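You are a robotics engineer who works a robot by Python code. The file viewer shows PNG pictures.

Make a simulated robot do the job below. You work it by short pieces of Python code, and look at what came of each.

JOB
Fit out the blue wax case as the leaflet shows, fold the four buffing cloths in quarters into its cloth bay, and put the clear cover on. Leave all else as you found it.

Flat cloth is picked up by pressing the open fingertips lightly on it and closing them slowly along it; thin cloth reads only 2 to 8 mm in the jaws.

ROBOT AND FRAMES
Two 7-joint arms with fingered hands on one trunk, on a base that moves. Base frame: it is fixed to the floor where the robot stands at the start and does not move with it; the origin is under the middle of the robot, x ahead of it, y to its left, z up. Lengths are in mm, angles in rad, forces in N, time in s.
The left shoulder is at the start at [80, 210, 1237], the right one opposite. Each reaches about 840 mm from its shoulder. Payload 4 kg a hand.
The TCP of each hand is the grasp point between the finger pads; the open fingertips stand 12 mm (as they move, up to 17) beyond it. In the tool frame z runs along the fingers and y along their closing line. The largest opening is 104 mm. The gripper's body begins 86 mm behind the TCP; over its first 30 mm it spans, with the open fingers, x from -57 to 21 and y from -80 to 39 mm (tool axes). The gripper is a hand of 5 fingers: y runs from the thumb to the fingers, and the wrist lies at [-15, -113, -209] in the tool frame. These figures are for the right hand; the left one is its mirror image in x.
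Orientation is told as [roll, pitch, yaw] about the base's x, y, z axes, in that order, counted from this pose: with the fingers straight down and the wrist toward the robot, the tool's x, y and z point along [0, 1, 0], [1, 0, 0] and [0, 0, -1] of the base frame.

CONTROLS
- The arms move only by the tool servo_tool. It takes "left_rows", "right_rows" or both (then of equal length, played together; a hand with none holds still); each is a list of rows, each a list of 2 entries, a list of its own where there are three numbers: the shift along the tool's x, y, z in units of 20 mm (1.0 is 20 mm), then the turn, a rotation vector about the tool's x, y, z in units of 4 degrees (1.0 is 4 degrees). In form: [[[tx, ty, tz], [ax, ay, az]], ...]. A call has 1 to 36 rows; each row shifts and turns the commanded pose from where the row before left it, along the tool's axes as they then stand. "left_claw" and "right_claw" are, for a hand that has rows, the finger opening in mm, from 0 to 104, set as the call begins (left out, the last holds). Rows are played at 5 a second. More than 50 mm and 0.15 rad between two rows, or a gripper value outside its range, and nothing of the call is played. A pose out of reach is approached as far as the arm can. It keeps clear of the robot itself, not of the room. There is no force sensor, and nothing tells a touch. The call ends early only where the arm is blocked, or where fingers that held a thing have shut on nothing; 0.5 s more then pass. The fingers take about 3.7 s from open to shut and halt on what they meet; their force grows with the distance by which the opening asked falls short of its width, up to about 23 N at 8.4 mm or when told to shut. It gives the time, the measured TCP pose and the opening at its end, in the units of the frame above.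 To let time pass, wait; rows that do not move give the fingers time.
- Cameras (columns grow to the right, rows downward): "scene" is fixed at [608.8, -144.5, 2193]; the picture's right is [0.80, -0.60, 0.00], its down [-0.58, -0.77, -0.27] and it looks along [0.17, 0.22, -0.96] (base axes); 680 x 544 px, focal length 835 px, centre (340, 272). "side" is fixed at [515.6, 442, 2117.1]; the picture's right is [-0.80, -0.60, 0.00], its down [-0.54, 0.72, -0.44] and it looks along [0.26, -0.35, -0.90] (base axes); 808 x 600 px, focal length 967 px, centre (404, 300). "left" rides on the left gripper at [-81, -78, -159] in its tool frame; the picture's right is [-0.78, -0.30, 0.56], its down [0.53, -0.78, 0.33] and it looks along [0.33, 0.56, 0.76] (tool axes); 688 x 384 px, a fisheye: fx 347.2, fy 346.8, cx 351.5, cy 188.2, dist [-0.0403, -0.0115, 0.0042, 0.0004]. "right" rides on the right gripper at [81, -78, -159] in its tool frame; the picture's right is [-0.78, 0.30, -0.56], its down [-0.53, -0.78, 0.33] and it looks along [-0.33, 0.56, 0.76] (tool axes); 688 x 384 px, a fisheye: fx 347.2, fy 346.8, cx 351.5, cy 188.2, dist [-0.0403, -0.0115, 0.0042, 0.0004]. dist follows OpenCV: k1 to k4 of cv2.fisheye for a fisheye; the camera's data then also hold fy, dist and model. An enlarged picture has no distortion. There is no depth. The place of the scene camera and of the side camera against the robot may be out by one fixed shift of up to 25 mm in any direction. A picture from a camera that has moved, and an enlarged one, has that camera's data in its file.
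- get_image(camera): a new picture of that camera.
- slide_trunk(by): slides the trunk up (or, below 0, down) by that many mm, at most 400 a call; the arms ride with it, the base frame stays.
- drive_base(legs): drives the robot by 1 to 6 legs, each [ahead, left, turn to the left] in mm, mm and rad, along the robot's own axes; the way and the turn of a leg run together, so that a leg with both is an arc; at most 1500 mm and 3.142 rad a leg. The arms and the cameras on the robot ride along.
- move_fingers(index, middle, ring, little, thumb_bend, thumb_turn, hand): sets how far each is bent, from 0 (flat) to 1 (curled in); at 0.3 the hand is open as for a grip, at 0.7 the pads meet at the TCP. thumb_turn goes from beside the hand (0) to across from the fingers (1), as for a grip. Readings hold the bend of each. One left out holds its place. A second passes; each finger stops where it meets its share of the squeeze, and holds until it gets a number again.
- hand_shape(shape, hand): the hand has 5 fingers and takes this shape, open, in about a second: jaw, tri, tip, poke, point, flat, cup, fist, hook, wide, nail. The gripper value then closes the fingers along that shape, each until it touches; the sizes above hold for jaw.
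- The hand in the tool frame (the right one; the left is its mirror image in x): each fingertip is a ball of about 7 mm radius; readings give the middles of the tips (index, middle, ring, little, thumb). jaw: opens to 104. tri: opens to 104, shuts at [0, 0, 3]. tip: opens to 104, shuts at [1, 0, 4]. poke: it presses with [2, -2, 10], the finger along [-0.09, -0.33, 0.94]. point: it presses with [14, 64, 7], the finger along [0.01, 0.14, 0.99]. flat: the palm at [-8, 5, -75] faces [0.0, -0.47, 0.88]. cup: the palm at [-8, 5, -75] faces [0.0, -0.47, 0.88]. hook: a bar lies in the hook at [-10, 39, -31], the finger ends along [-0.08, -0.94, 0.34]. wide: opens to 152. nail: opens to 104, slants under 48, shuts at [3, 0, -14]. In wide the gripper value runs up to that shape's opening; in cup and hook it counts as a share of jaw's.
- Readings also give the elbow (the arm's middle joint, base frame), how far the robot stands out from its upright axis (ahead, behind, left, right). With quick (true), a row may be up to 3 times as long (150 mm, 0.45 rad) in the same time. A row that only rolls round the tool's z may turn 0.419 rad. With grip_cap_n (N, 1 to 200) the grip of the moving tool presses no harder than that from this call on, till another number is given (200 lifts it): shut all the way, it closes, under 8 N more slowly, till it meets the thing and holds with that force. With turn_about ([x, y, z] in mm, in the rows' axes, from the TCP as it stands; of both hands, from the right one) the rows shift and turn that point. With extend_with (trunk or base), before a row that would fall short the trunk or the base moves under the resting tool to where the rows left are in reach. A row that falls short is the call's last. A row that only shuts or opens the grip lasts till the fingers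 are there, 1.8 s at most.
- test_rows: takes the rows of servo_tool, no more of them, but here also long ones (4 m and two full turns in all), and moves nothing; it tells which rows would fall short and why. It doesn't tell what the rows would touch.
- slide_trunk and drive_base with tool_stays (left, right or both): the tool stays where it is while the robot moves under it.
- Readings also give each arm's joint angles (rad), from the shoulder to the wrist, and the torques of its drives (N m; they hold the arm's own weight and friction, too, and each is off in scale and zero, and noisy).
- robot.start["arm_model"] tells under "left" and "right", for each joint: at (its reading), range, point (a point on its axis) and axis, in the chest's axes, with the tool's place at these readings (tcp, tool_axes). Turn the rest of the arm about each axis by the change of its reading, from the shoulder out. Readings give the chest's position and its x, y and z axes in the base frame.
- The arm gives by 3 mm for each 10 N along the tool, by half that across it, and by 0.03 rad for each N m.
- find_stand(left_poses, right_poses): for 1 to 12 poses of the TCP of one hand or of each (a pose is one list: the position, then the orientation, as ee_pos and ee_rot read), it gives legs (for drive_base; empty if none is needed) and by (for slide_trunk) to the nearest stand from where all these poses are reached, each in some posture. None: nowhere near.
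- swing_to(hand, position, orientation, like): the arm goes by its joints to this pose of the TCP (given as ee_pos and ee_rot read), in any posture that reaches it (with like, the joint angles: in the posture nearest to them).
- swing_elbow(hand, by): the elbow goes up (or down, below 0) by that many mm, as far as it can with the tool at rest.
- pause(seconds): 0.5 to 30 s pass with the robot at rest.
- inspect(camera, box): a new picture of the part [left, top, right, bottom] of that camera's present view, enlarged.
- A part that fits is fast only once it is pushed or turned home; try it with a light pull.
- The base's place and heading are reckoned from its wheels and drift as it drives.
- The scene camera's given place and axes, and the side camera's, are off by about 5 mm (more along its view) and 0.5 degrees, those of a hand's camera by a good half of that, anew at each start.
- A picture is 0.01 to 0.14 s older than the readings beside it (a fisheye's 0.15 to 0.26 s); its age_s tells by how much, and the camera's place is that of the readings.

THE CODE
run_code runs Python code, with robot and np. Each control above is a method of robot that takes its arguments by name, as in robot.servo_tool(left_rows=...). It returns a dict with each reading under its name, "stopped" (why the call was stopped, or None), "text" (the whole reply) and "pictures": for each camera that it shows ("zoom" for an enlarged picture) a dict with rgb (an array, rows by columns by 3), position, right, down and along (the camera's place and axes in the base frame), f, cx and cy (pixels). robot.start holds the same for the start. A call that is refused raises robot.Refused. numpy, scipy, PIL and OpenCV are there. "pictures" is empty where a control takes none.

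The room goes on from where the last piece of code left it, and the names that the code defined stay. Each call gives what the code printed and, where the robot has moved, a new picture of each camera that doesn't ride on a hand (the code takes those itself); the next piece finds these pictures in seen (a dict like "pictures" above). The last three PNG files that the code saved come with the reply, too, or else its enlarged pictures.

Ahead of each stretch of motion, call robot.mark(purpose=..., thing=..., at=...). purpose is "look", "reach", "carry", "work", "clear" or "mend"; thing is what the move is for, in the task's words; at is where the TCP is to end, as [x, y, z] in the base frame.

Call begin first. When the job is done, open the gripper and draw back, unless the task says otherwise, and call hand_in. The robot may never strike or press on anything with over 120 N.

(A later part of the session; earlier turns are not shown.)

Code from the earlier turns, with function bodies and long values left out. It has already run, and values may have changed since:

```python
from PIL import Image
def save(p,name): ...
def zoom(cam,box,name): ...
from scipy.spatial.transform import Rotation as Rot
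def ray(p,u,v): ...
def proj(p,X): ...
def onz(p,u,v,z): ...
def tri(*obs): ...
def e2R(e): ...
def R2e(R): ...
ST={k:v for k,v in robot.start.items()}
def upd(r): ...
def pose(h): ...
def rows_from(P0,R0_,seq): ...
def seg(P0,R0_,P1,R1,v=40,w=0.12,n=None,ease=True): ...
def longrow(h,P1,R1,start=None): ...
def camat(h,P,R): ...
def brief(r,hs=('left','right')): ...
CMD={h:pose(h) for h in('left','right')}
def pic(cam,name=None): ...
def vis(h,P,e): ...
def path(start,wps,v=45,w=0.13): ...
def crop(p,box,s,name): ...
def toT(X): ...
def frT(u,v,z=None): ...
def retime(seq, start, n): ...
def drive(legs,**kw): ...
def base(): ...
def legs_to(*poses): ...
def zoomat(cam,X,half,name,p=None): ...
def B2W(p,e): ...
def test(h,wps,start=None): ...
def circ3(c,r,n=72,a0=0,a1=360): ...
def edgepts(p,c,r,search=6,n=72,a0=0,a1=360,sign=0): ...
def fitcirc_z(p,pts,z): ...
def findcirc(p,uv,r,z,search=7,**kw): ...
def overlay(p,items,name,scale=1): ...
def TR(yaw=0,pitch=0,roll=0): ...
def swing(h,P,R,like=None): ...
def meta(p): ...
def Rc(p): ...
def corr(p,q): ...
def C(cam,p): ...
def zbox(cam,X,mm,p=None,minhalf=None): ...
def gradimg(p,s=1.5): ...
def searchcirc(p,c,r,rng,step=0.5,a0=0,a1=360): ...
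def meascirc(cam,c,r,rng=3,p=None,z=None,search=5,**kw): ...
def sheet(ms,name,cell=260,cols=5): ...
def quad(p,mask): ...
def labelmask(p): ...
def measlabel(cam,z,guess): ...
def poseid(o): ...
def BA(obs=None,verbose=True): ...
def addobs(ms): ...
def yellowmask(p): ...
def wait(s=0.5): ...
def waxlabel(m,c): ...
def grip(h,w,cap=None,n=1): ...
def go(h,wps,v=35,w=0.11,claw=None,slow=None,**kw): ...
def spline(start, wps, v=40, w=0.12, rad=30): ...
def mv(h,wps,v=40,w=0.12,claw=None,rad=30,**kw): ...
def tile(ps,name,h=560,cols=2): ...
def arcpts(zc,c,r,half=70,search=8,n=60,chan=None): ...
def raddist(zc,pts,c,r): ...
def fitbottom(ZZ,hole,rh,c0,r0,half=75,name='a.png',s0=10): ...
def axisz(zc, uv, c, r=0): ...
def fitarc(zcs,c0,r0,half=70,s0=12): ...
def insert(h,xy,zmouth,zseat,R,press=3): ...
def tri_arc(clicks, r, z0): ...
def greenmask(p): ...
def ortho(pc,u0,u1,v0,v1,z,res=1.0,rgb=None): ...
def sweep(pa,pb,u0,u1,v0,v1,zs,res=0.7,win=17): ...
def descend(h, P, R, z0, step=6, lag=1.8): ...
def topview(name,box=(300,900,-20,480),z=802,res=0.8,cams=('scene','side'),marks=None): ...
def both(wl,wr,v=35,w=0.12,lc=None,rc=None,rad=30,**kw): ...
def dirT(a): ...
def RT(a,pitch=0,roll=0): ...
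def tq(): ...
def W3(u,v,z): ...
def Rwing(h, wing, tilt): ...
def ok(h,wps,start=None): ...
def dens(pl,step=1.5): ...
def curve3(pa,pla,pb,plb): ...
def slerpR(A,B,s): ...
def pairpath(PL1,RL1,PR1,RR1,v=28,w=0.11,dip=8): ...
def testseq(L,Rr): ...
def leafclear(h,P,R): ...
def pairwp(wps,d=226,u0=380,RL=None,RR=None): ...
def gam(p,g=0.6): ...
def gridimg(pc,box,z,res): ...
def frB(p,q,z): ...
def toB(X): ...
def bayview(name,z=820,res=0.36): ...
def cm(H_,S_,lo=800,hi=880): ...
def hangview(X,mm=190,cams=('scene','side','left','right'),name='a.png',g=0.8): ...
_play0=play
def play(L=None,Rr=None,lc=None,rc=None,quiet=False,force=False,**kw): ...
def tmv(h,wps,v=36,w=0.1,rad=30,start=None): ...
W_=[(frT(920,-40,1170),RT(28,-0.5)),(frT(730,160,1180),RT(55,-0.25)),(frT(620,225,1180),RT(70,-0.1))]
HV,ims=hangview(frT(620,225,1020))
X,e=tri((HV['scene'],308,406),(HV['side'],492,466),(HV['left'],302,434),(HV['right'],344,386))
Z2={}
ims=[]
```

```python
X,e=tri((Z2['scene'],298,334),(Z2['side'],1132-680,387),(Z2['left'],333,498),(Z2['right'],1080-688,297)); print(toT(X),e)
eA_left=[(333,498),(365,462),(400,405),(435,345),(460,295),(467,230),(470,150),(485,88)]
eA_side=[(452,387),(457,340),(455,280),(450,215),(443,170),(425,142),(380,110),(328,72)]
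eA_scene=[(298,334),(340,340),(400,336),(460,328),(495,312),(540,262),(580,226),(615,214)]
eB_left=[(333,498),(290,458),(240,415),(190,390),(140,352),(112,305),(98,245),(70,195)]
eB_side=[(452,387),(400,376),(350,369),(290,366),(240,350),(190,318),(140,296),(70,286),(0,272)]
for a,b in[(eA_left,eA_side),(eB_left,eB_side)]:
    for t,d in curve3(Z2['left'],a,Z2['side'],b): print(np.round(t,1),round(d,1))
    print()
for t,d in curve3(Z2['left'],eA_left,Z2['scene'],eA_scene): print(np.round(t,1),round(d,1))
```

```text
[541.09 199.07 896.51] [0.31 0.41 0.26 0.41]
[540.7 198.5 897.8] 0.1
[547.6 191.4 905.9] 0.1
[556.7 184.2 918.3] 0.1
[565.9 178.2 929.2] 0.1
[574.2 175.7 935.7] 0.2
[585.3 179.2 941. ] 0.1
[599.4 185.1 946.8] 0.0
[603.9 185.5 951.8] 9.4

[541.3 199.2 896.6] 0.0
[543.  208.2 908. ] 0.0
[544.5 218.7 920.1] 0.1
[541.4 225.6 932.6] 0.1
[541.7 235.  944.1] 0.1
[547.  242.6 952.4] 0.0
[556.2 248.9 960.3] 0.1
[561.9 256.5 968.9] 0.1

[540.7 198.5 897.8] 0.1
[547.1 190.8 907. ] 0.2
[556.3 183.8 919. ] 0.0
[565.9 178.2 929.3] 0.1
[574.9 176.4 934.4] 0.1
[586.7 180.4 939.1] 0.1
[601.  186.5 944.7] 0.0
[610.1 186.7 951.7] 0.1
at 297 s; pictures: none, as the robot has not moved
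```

```python
def unit(v): v=np.array(v,float); return v/np.linalg.norm(v)
def Rcorner(h,d,n,phi):
    # d: diagonal tip->body (robot frame), n: thumb->fingers, phi: angle between fingers and diagonal
    d=unit(d); y=unit(n-(n@d)*d); w=np.cross(y,d); s=1 if h=='left' else -1
    z=np.cos(np.radians(phi))*d+s*np.sin(np.radians(phi))*w
    return np.stack([np.cross(y,z),y,z],1)
def vT(u,v,z): return W3(u,v,z)
print(W3(1,0,0),W3(0,0,1))
tip=np.array([541.,199,897]); A_=np.array([557,184,918.3]); B_=np.array([544.5,218.7,920.1])
dT=unit(unit(A_-tip)+unit(B_-tip)); nT=unit(np.cross(A_-tip,B_-tip)); print(dT,nT)
off=tip-toT(CMD['right'][0])
def rz(v,deg): return Rot.from_euler('z',deg,degrees=True).apply(v)
for a,Pr,sg in[(10,(600,130,1280),1),(25,(600,130,1280),1),(150,(520,220,1280),-1),(165,(520,220,1280),-1),(180,(500,220,1280),-1)]:
  for pit in(-0.1,-0.4):
    tr=tmv('right',[(frT(*Pr),RT(a,pit))])
    t2=np.array(Pr)+rz(off,a-70); d2=rz(dT,a-70); n2=rz(nT,a-70)*sg
    R_=Rcorner('left',W3(*d2),W3(*n2),58); Pp=frT(*(t2+22*d2))
    tl=tmv('left',[(Pp-110*R_[:,2],R_),(Pp,R_)],w=0.13)
    print(a,pit,tr[:110],'| tip',t2.round(),'y',n2.round(2),'wrist',toT(Pp+R_@[15,-113,-209]).round(),tl[:130])
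```

```text
[ 0.96 -0.29  0.  ] [0. 0. 1.]
[0.4  0.1  0.91] [-0.85 -0.33  0.41]
10 -0.1 right hand would fall short: row 5, 6, 7, 8, 9, 10, 11, 12 (row 5: the arm would meet the robot's body; short  | tip [538. 185. 997.] y [-0.71  0.57  0.41] wrist [480.  22. 850.] ok
10 -0.4 right hand would fall short: row 4, 5, 6, 7, 8, 9, 10, 11, 12 (row 4: the arm would meet the robot's body; sho | tip [538. 185. 997.] y [-0.71  0.57  0.41] wrist [480.  22. 850.] ok
25 -0.1 right hand would fall short: row 4, 5, 6, 7, 8, 9 (row 4: the arm would meet the robot's body; short by 16.0 m | tip [526. 167. 997.] y [-0.83  0.37  0.41] wrist [512.  -6. 850.] ok
25 -0.4 right hand would fall short: row 4, 5, 6, 7, 8, 9, 10 (row 4: the arm would meet the robot's body; short by 7. | tip [526. 167. 997.] y [-0.83  0.37  0.41] wrist [512.  -6. 850.] ok
150 -0.1 ok | tip [532. 138. 997.] y [-0.18  0.9  -0.41] wrist [388. -34. 959.] ok
150 -0.4 ok | tip [532. 138. 997.] y [-0.18  0.9  -0.41] wrist [388. -34. 959.] ok
165 -0.1 ok | tip [553. 144. 997.] y [-0.4   0.82 -0.41] wrist [458. -60. 959.] ok
165 -0.4 ok | tip [553. 144. 997.] y [-0.4   0.82 -0.41] wrist [458. -60. 959.] ok
180 -0.1 ok | tip [551. 155. 997.] y [-0.6   0.69 -0.41] wrist [512. -66. 959.] ok
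180 -0.4 ok | tip [551. 155. 997.] y [-0.6   0.69 -0.41] wrist [512. -66. 959.] ok
at 297 s; pictures: scene, side
```

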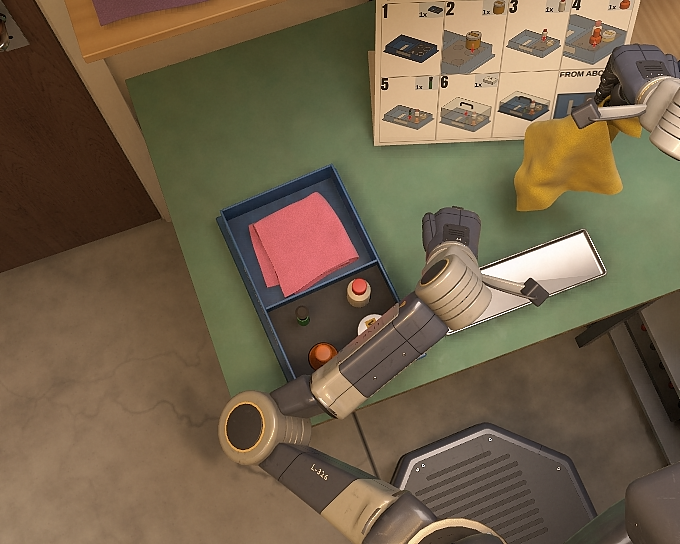

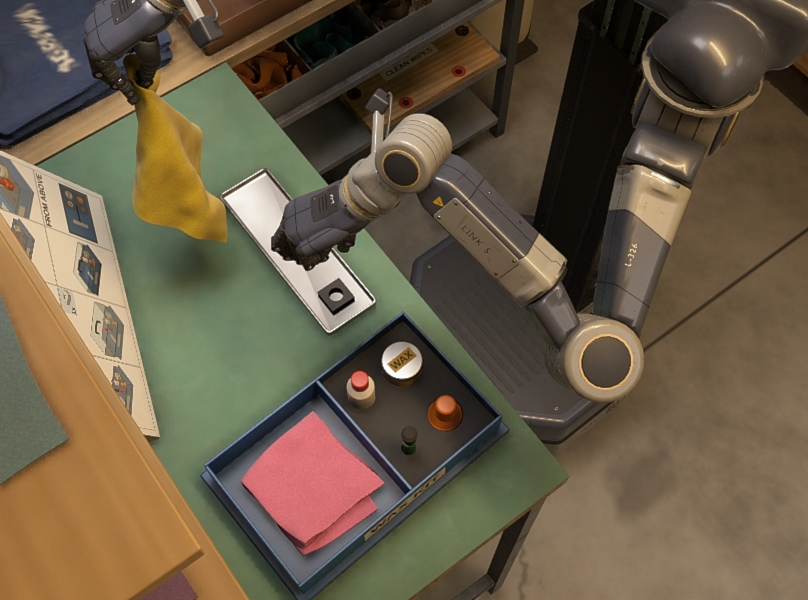

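```python
def hpts(h,P,R,op=45):
    m=1 if h=='right' else -1; o=op/2+7
    S=[((9,o,4),8),((-9,o,4),8),((0,-o,3),8),((9,o+14,-30),11),((-9,o+14,-30),11),((9,o+18,-60),13),((-12,o+18,-60),13),((-45,35,-65),14),((-30,40,-65),14),
       ((0,-o-12,-30),13),((3,-o-20,-65),20),((5,25,-100),17),((-42,25,-100),17),((5,-62,-105),20),((-40,-55,-110),20),
       ((-15,-40,-150),42),((-15,-80,-175),42),((-15,-113,-209),55),((81,-78,-159),26),((50,-90,-185),15)]
    return np.array([P+R@np.array([m*c[0],c[1],c[2]]) for c,_ in S]),np.array([r for _,r in S],float)
def boxd(t,lo,hi):
    d=np.maximum(np.maximum(np.array(lo)-t,t-np.array(hi)),0); return np.linalg.norm(d,axis=-1)
LF0,LF1,LF2=np.array([383,424,803.]),np.array([783,295,803.]),np.array([427,561,1068.])
def leafd(t):
    a=LF1-LF0; b=LF2-LF0; s=np.clip((t-LF0)@a/(a@a),0,1); r=np.clip((t-LF0)@b/(b@b),0,1)
    return np.linalg.norm(t-(LF0+s[:,None]*a+r[:,None]*b),axis=1)
def clear(h,seq,other=None,op=45):
    out={}
    for k,(P,R) in enumerate(seq):
        X,r=hpts(h,P,R,op); t=np.array([toT(x) for x in X]); b=np.array([toB(x) for x in X])
        c={'table':boxd(t,(0,0,700),(895,702,803)),'tray':boxd(t,(372,59,800),(670,149,827)),'case':boxd(b,(-102,-247,800),(102,95,862)),'parts':boxd(b,(-75,-230,800),(85,-105,904)),'leaf':leafd(t),'shelf':boxd(t,(-200,415,1300),(900,800,1340))}
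        c={n:(v-r).min() for n,v in c.items()}
        if other is not None:
            oo=other[min(k,len(other)-1)]; X2,r2=hpts('left' if h=='right' else 'right',*oo,op)
            c['hand']=(np.linalg.norm(X[:,None]-X2[None],axis=2)-r[:,None]-r2[None]).min()
        for n,v in c.items(): out[n]=min(out.get(n,1e9),v)
    return {n:int(v) for n,v in out.items() if v<120}
def plan2(wl,wr,v=35,w=0.12,rad=30):
    L=spline(CMD['left'],wl,v,w,rad); Rr=spline(CMD['right'],wr,v,w,rad); n=max(len(L),len(Rr))
    L=retime(L,CMD['left'],n); Rr=retime(Rr,CMD['right'],n)
    print(n,'rows',testseq(L,Rr),'L',clear('left',L,Rr),'R',clear('right',Rr)); return L,Rr
a=150; Pr=(555,235,1295)
t2=np.array(Pr)+rz(off,a-70); d2=rz(dT,a-70); n2=-rz(nT,a-70)
R_=Rcorner('left',W3(*d2),W3(*n2),52); Pp=frT(*(t2+22*d2))
print(t2,toT(Pp-100*R_[:,2]))
L,Rr=plan2([(Pp-100*R_[:,2],R_)],[(frT(*Pr),RT(a,-0.1))],v=30,w=0.12)
```

```text
[ 566.89  152.69 1012.  ] [490.34 123.03 979.8 ]
22 rows True L {'table': 61, 'tray': 41, 'case': 41, 'parts': 24} R {'shelf': 114}
at 297 s; pictures: scene, side
```

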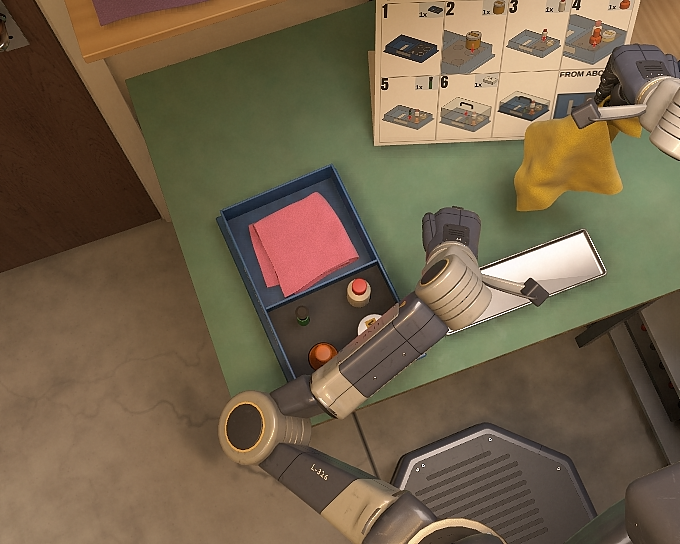

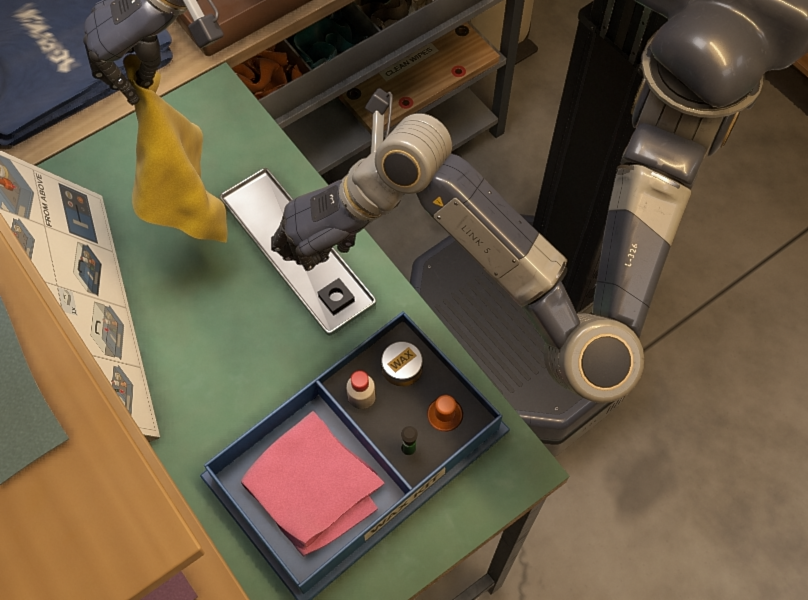

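```python
L,Rr=plan2([(Pp-85*R_[:,2]+[0,0,8],R_)],[(frT(*Pr),RT(a,-0.1))],v=30,w=0.12)
robot.mark(purpose='reach',thing='corner of the yellow buffing cloth',at=Pp.tolist())
play(L,Rr,lc=44)
wait(1.5); print(toT(ST['left_elbow']),toT(ST['right_elbow']))
def cornerview(X,mm=65,cams=('scene','side','left','right')):
    Z={}; ims=[]
    for cam in cams:
        z_=zbox(cam,X,mm)
        if z_ is None: ims.append(np.zeros((688,688,3),np.uint8)); continue
        Z[cam]=C(cam,z_); ims.append(gam(z_,0.75))
    Image.fromarray(np.hstack([np.pad(ims[0],((0,600-ims[0].shape[0]),(0,0),(0,0))),ims[1]])).save('a.png'); Image.fromarray(np.hstack(ims[2:])).save('b.png')
    return Z
Z2=cornerview(frT(*t2)+[0,0,25],75)
```

```text
22 rows True L {'table': 76, 'tray': 57, 'case': 57, 'parts': 38} R {'shelf': 114}
t 302.2 stopped: None
  left [1050.8   -2.6  992.9] [-2.173, 0.422, 1.478] grip 43.2
  right [1132.2   85.6 1293.6] [-0.003, -0.101, 2.325] grip 0.0
[ 279.52 -342.24  964.  ] [ 791.47   -8.21 1284.  ]
at 304 s; pictures: scene, side, a.png, b.png
```

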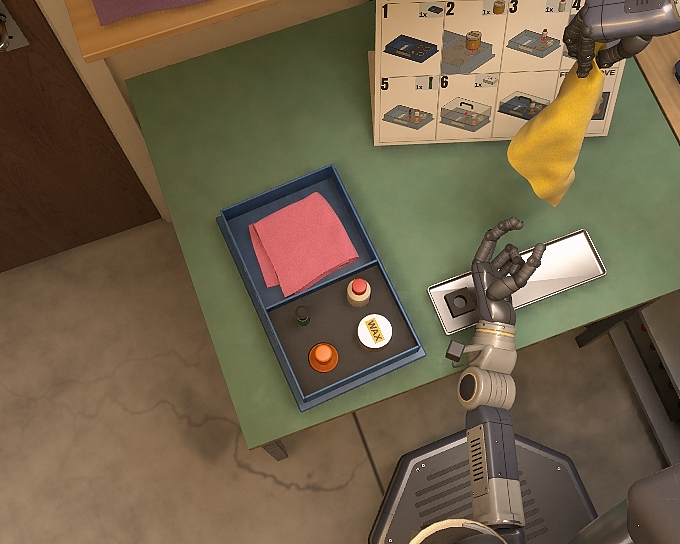

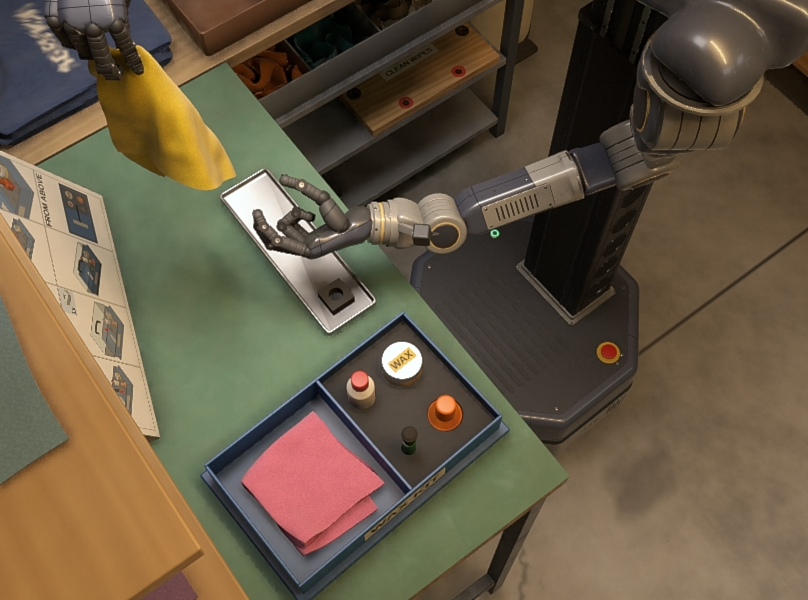

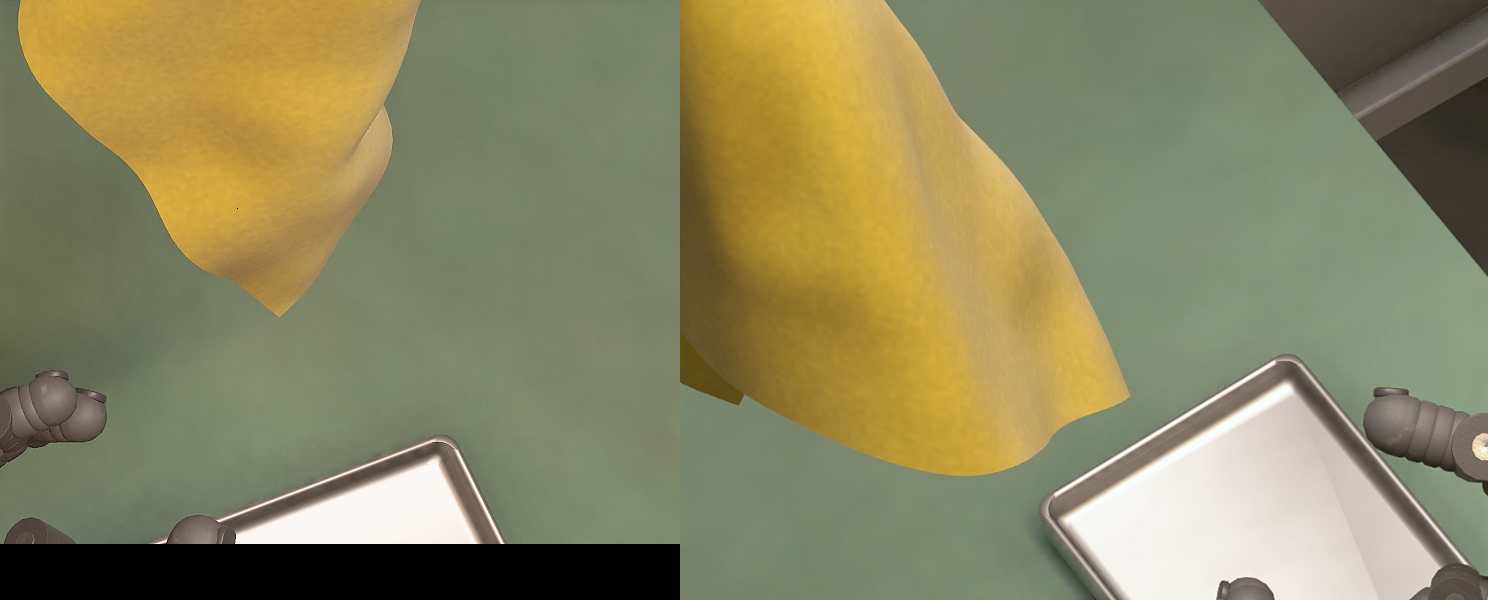

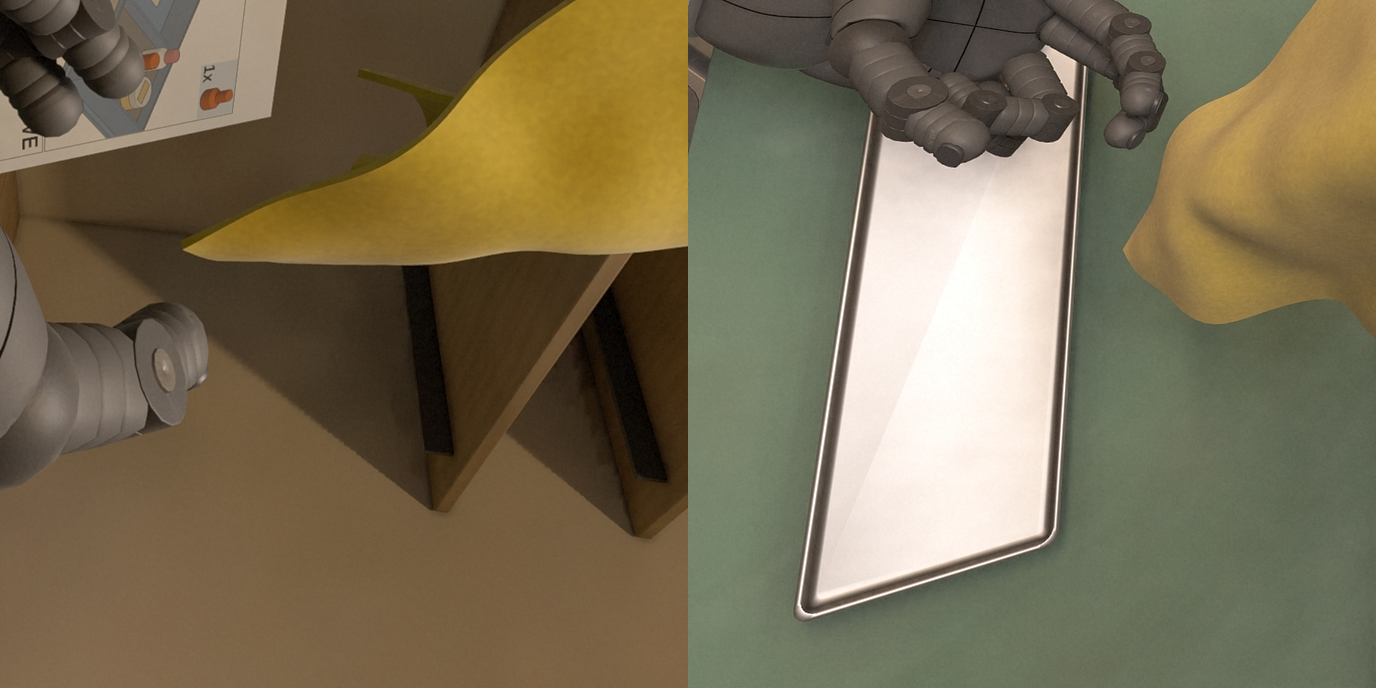

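```python
X,e=tri((Z2['scene'],280,317),(Z2['side'],449,397),(Z2['left'],183,247),(Z2['right'],436,250)); print(toT(X),e)
eB_scene=[(280,317),(258,298),(232,278),(200,267),(175,243),(155,205),(130,165),(90,135)]
eB_left=[(183,246),(230,218),(280,196),(340,178),(390,160),(430,130),(470,80),(520,35)]
eA_scene=[(280,317),(300,298),(322,268),(345,228),(370,195),(392,155)]
eA_right=[(436,250),(448,272),(470,292),(495,314),(525,324),(570,314),(620,300)]
for t,d in curve3(Z2['scene'],eB_scene,Z2['left'],eB_left): print(np.round(t,1),round(d,1))
print()
for t,d in curve3(Z2['scene'],eA_scene,Z2['right'],eA_right): print(np.round(t,1),round(d,1))
Z3=cornerview(X+[0,0,15],45)
```

```text
[ 557.18  153.63 1007.24] [1.42 1.67 0.88 0.49]
[ 558.5  155.1 1006.5] 0.5
[ 551.4  159.4 1016.5] 0.1
[ 541.2  162.9 1032. ] 0.1
[ 527.3  163.5 1050.9] 0.0
[ 519.7  168.9 1061.7] 0.1
[ 516.5  178.3 1068.8] 0.1
[ 511.4  187.9 1078.1] 0.1
[ 505.7  195.1 1083.4] 7.0

[ 558.   154.4 1008.2] 0.0
[ 562.2  155.6 1016. ] 0.0
[ 570.1  160.6 1019. ] 0.0
[ 579.   167.9 1023.3] 0.1
[ 584.2  171.  1035.2] 0.1
[ 588.1  175.2 1050.1] 0.1
at 304 s; pictures: a.png, b.png
```

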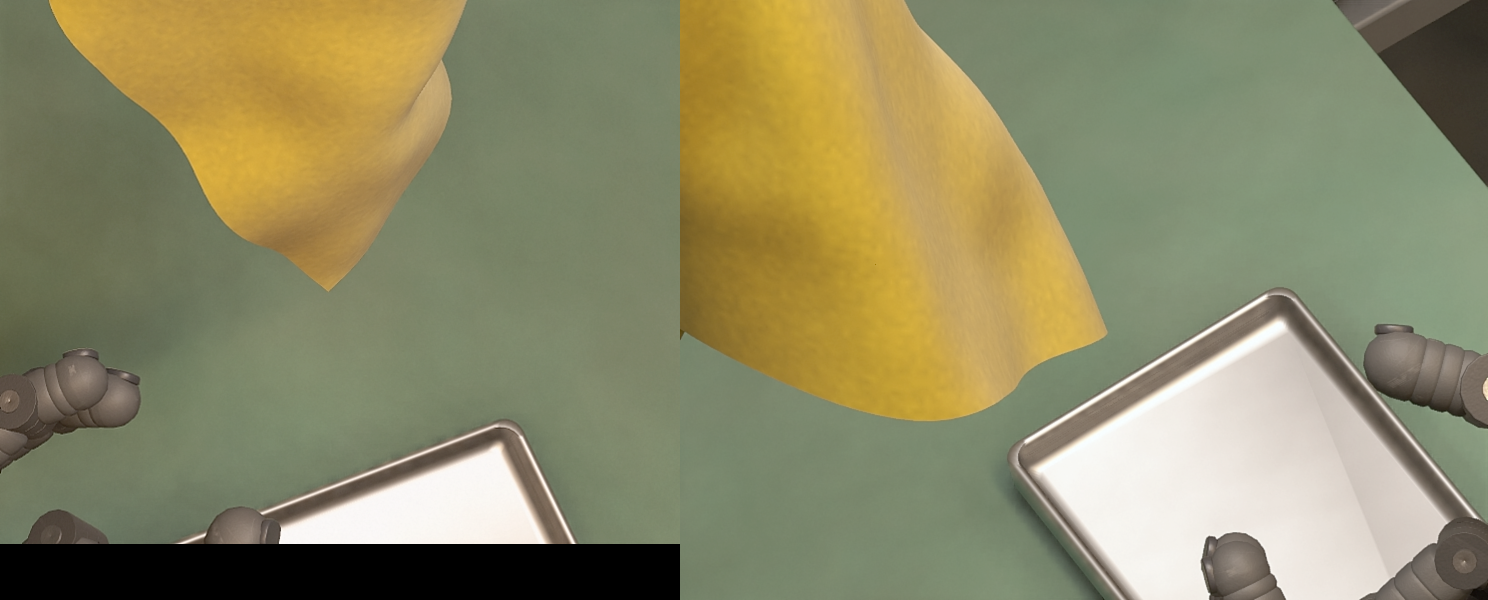

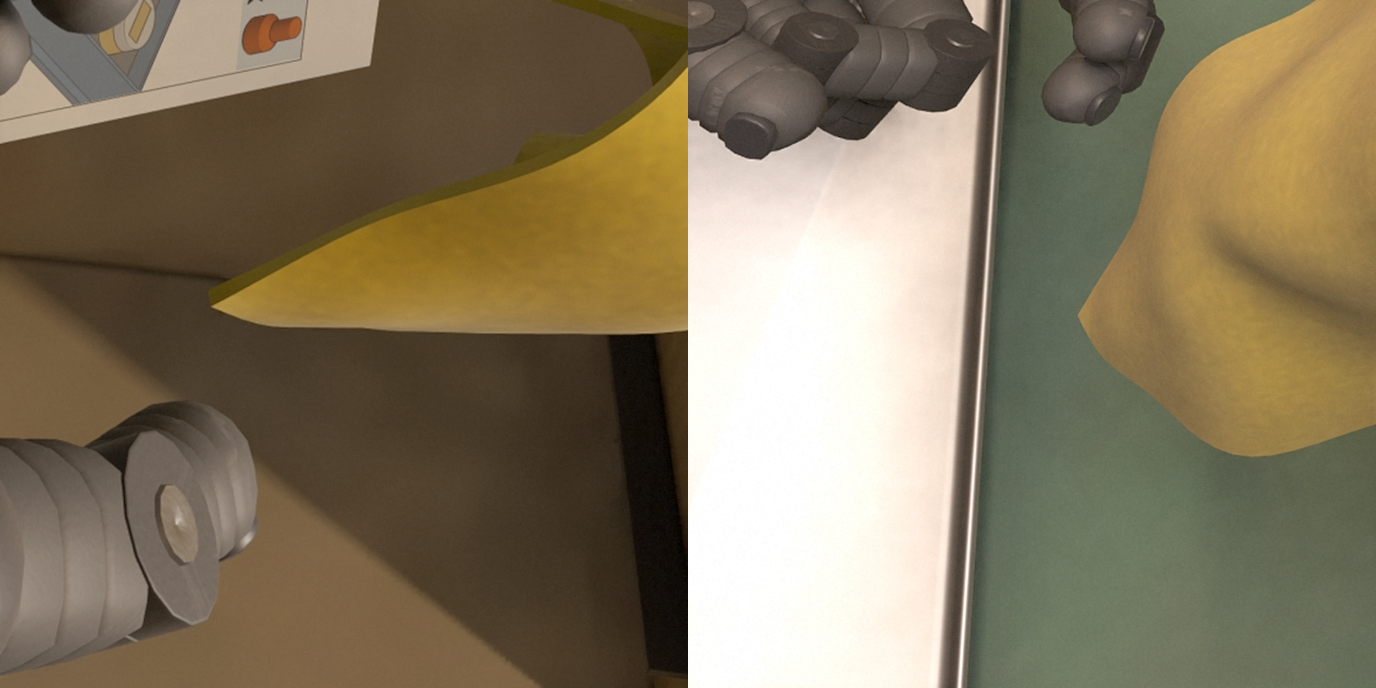

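```python
tipY=np.array([557.5,154,1007]); dY=unit([0.1,0.43,0.89])
Pp=frT(*(tipY+24*dY))-3*R_[:,2]
mv('left',[(Pp-35*R_[:,2],R_),(Pp,R_)],v=18,rad=20)
wait(0.5)
Z3=cornerview(Pp,45)
```

```text
t 305.3 stopped: None
  left [1114.9   14.8 1024.2] [-2.169, 0.422, 1.478] grip 43.2
at 306 s; pictures: scene, side, a.png, b.png
```

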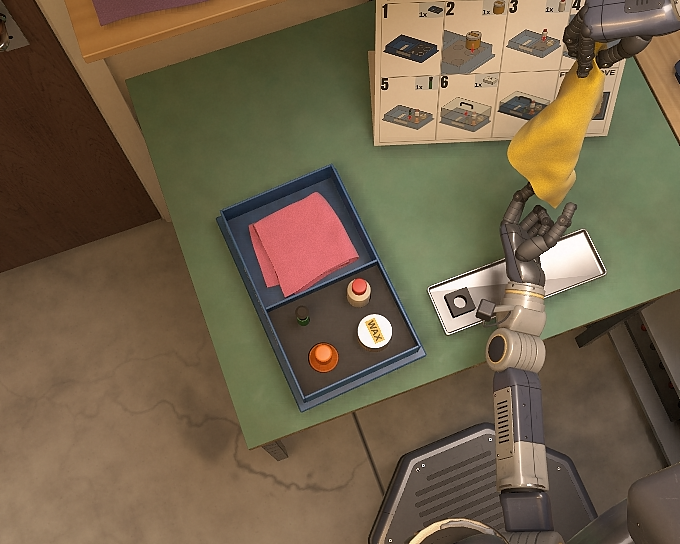

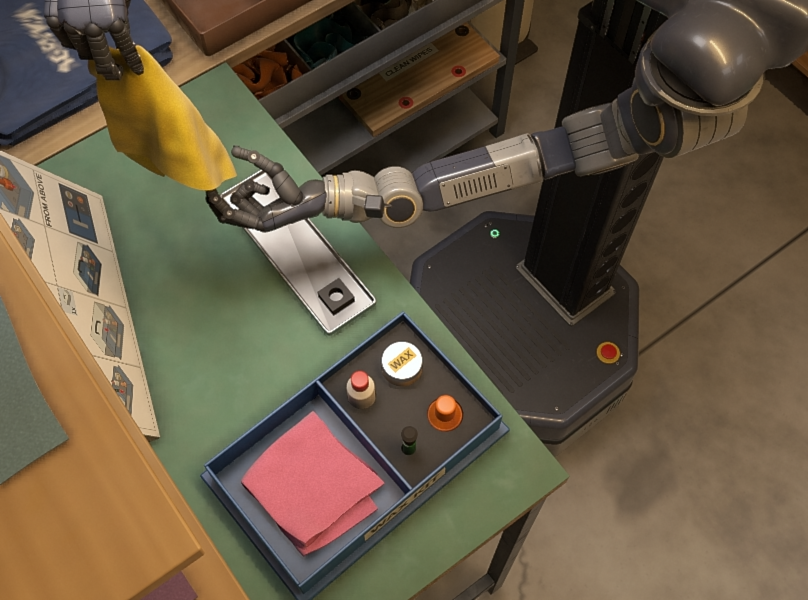

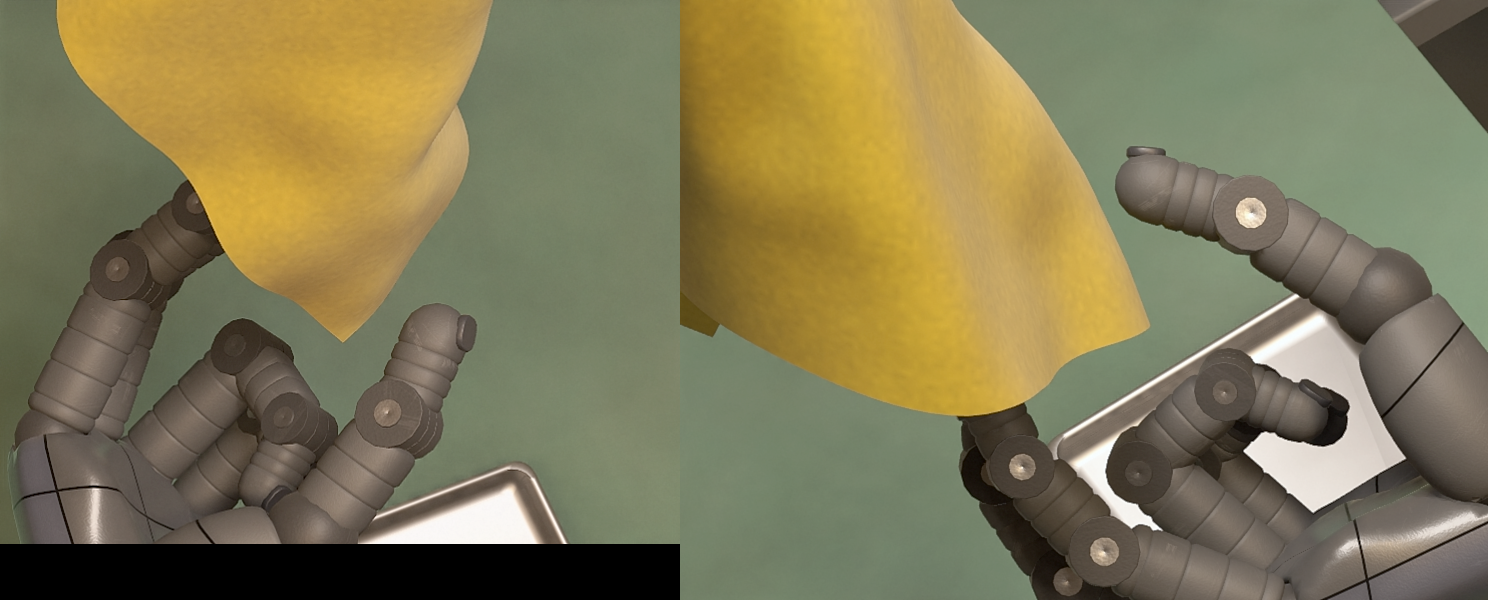

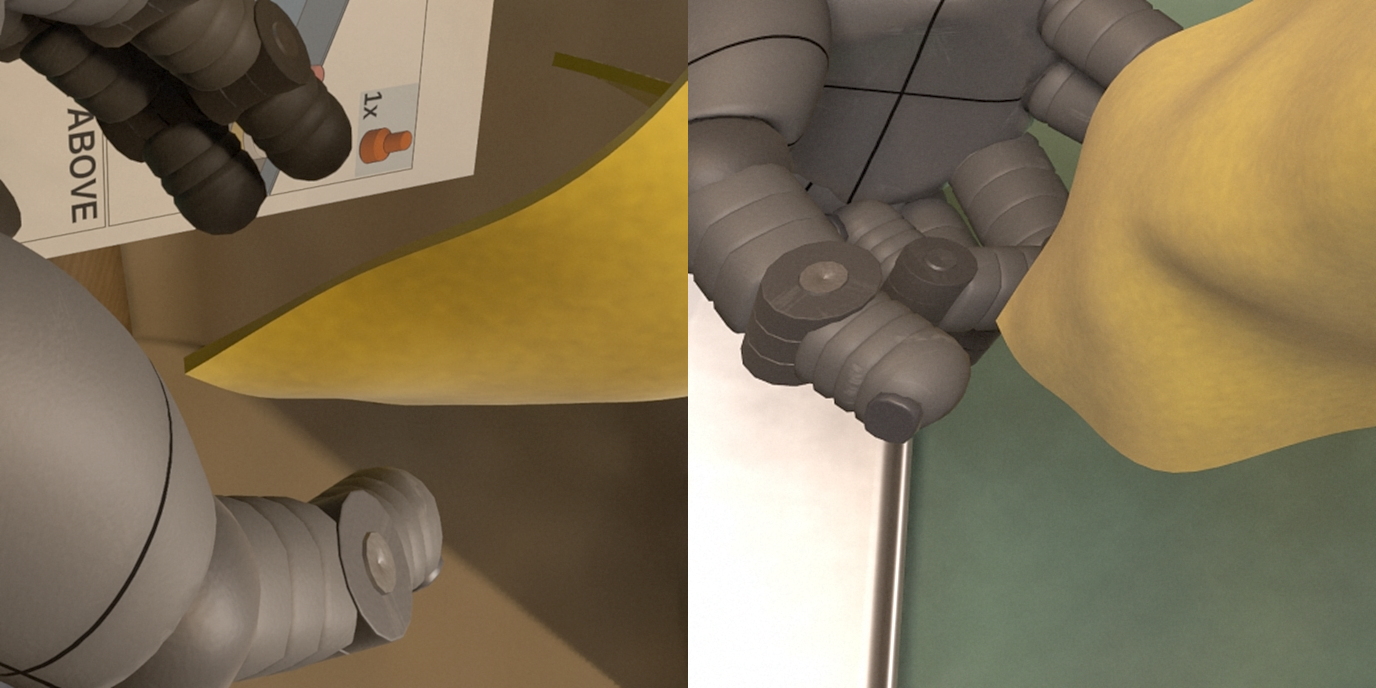

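```python
robot.mark(purpose='work',thing='yellow buffing cloth: hang it by one corner',at=frT(410,225,1185).tolist())
grip('left',0,cap=15,n=8)
RL=RT(70); RR=RT(95,-0.1)
L,Rr=pairpath(frT(410,225,1185),RL,frT(655,170,1135),RR,v=26,w=0.12,dip=15)
print(len(L),testseq(L,Rr),clear('left',L,Rr,0),clear('right',Rr,None,0))
for k in range(0,len(L),3): print(toT(L[k][0]).round(),toT(Rr[k][0]).round(),(L[k][1].T@unit(Rr[k][0]-L[k][0])).round(2))
Z3=cornerview(Pp,45)
```

```text
t 309.8 None grip 0.0 [[-9.7, -0.1, 3.8], [8.5, 2.5, 4.5], [24.9, -4.8, -64.5], [36.5, -5.0, -69.9], [1.4, -8.4, 3.7]]
left hand would fall short: row 10, 11, 12, 13, 14, 15, 16, 17, 18, 19, 20, 21 (row 10: joint 1, 2 at its end (1 is at the shoulder); short by 5.0 mm and 0.052 rad; another posture of the arm reaches the last pose; with extend_with the robot looks for a place from which the rows are in reach)
left fingertips at the last pose, as now bent (base frame): [[999.0, 109.0, 1180.0], [986.0, 122.0, 1179.0], [967.0, 126.0, 1249.0], [958.0, 133.0, 1254.0], [984.0, 109.0, 1179.0]]
right fingertips at the last pose, as now bent (base frame): [[1199.0, -3.0, 1130.0], [1221.0, -6.0, 1130.0], [1231.0, -23.0, 1198.0], [1243.0, -26.0, 1203.0], [1209.0, -15.0, 1130.0]]
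21 False {'table': 104, 'tray': 93, 'case': 101, 'parts': 88, 'hand': 94} {'shelf': 116}
[ 554.  165. 1031.] [ 564.  234. 1298.] [-0.79 -0.16  0.59]
[ 532.  174. 1055.] [ 612.  226. 1303.] [-0.84 -0.12  0.53]
[ 510.  183. 1078.] [ 650.  216. 1292.] [-0.87 -0.08  0.48]
[ 488.  193. 1102.] [ 676.  205. 1269.] [-0.91 -0.04  0.42]
[ 465.  202. 1126.] [ 689.  194. 1238.] [-0.93  0.01  0.36]
[ 443.  211. 1149.] [ 688.  183. 1200.] [-0.95  0.06  0.29]
[ 421.  220. 1173.] [ 670.  174. 1157.] [-0.97  0.1   0.23]
at 310 s; pictures: scene, side, a.png, b.png
```

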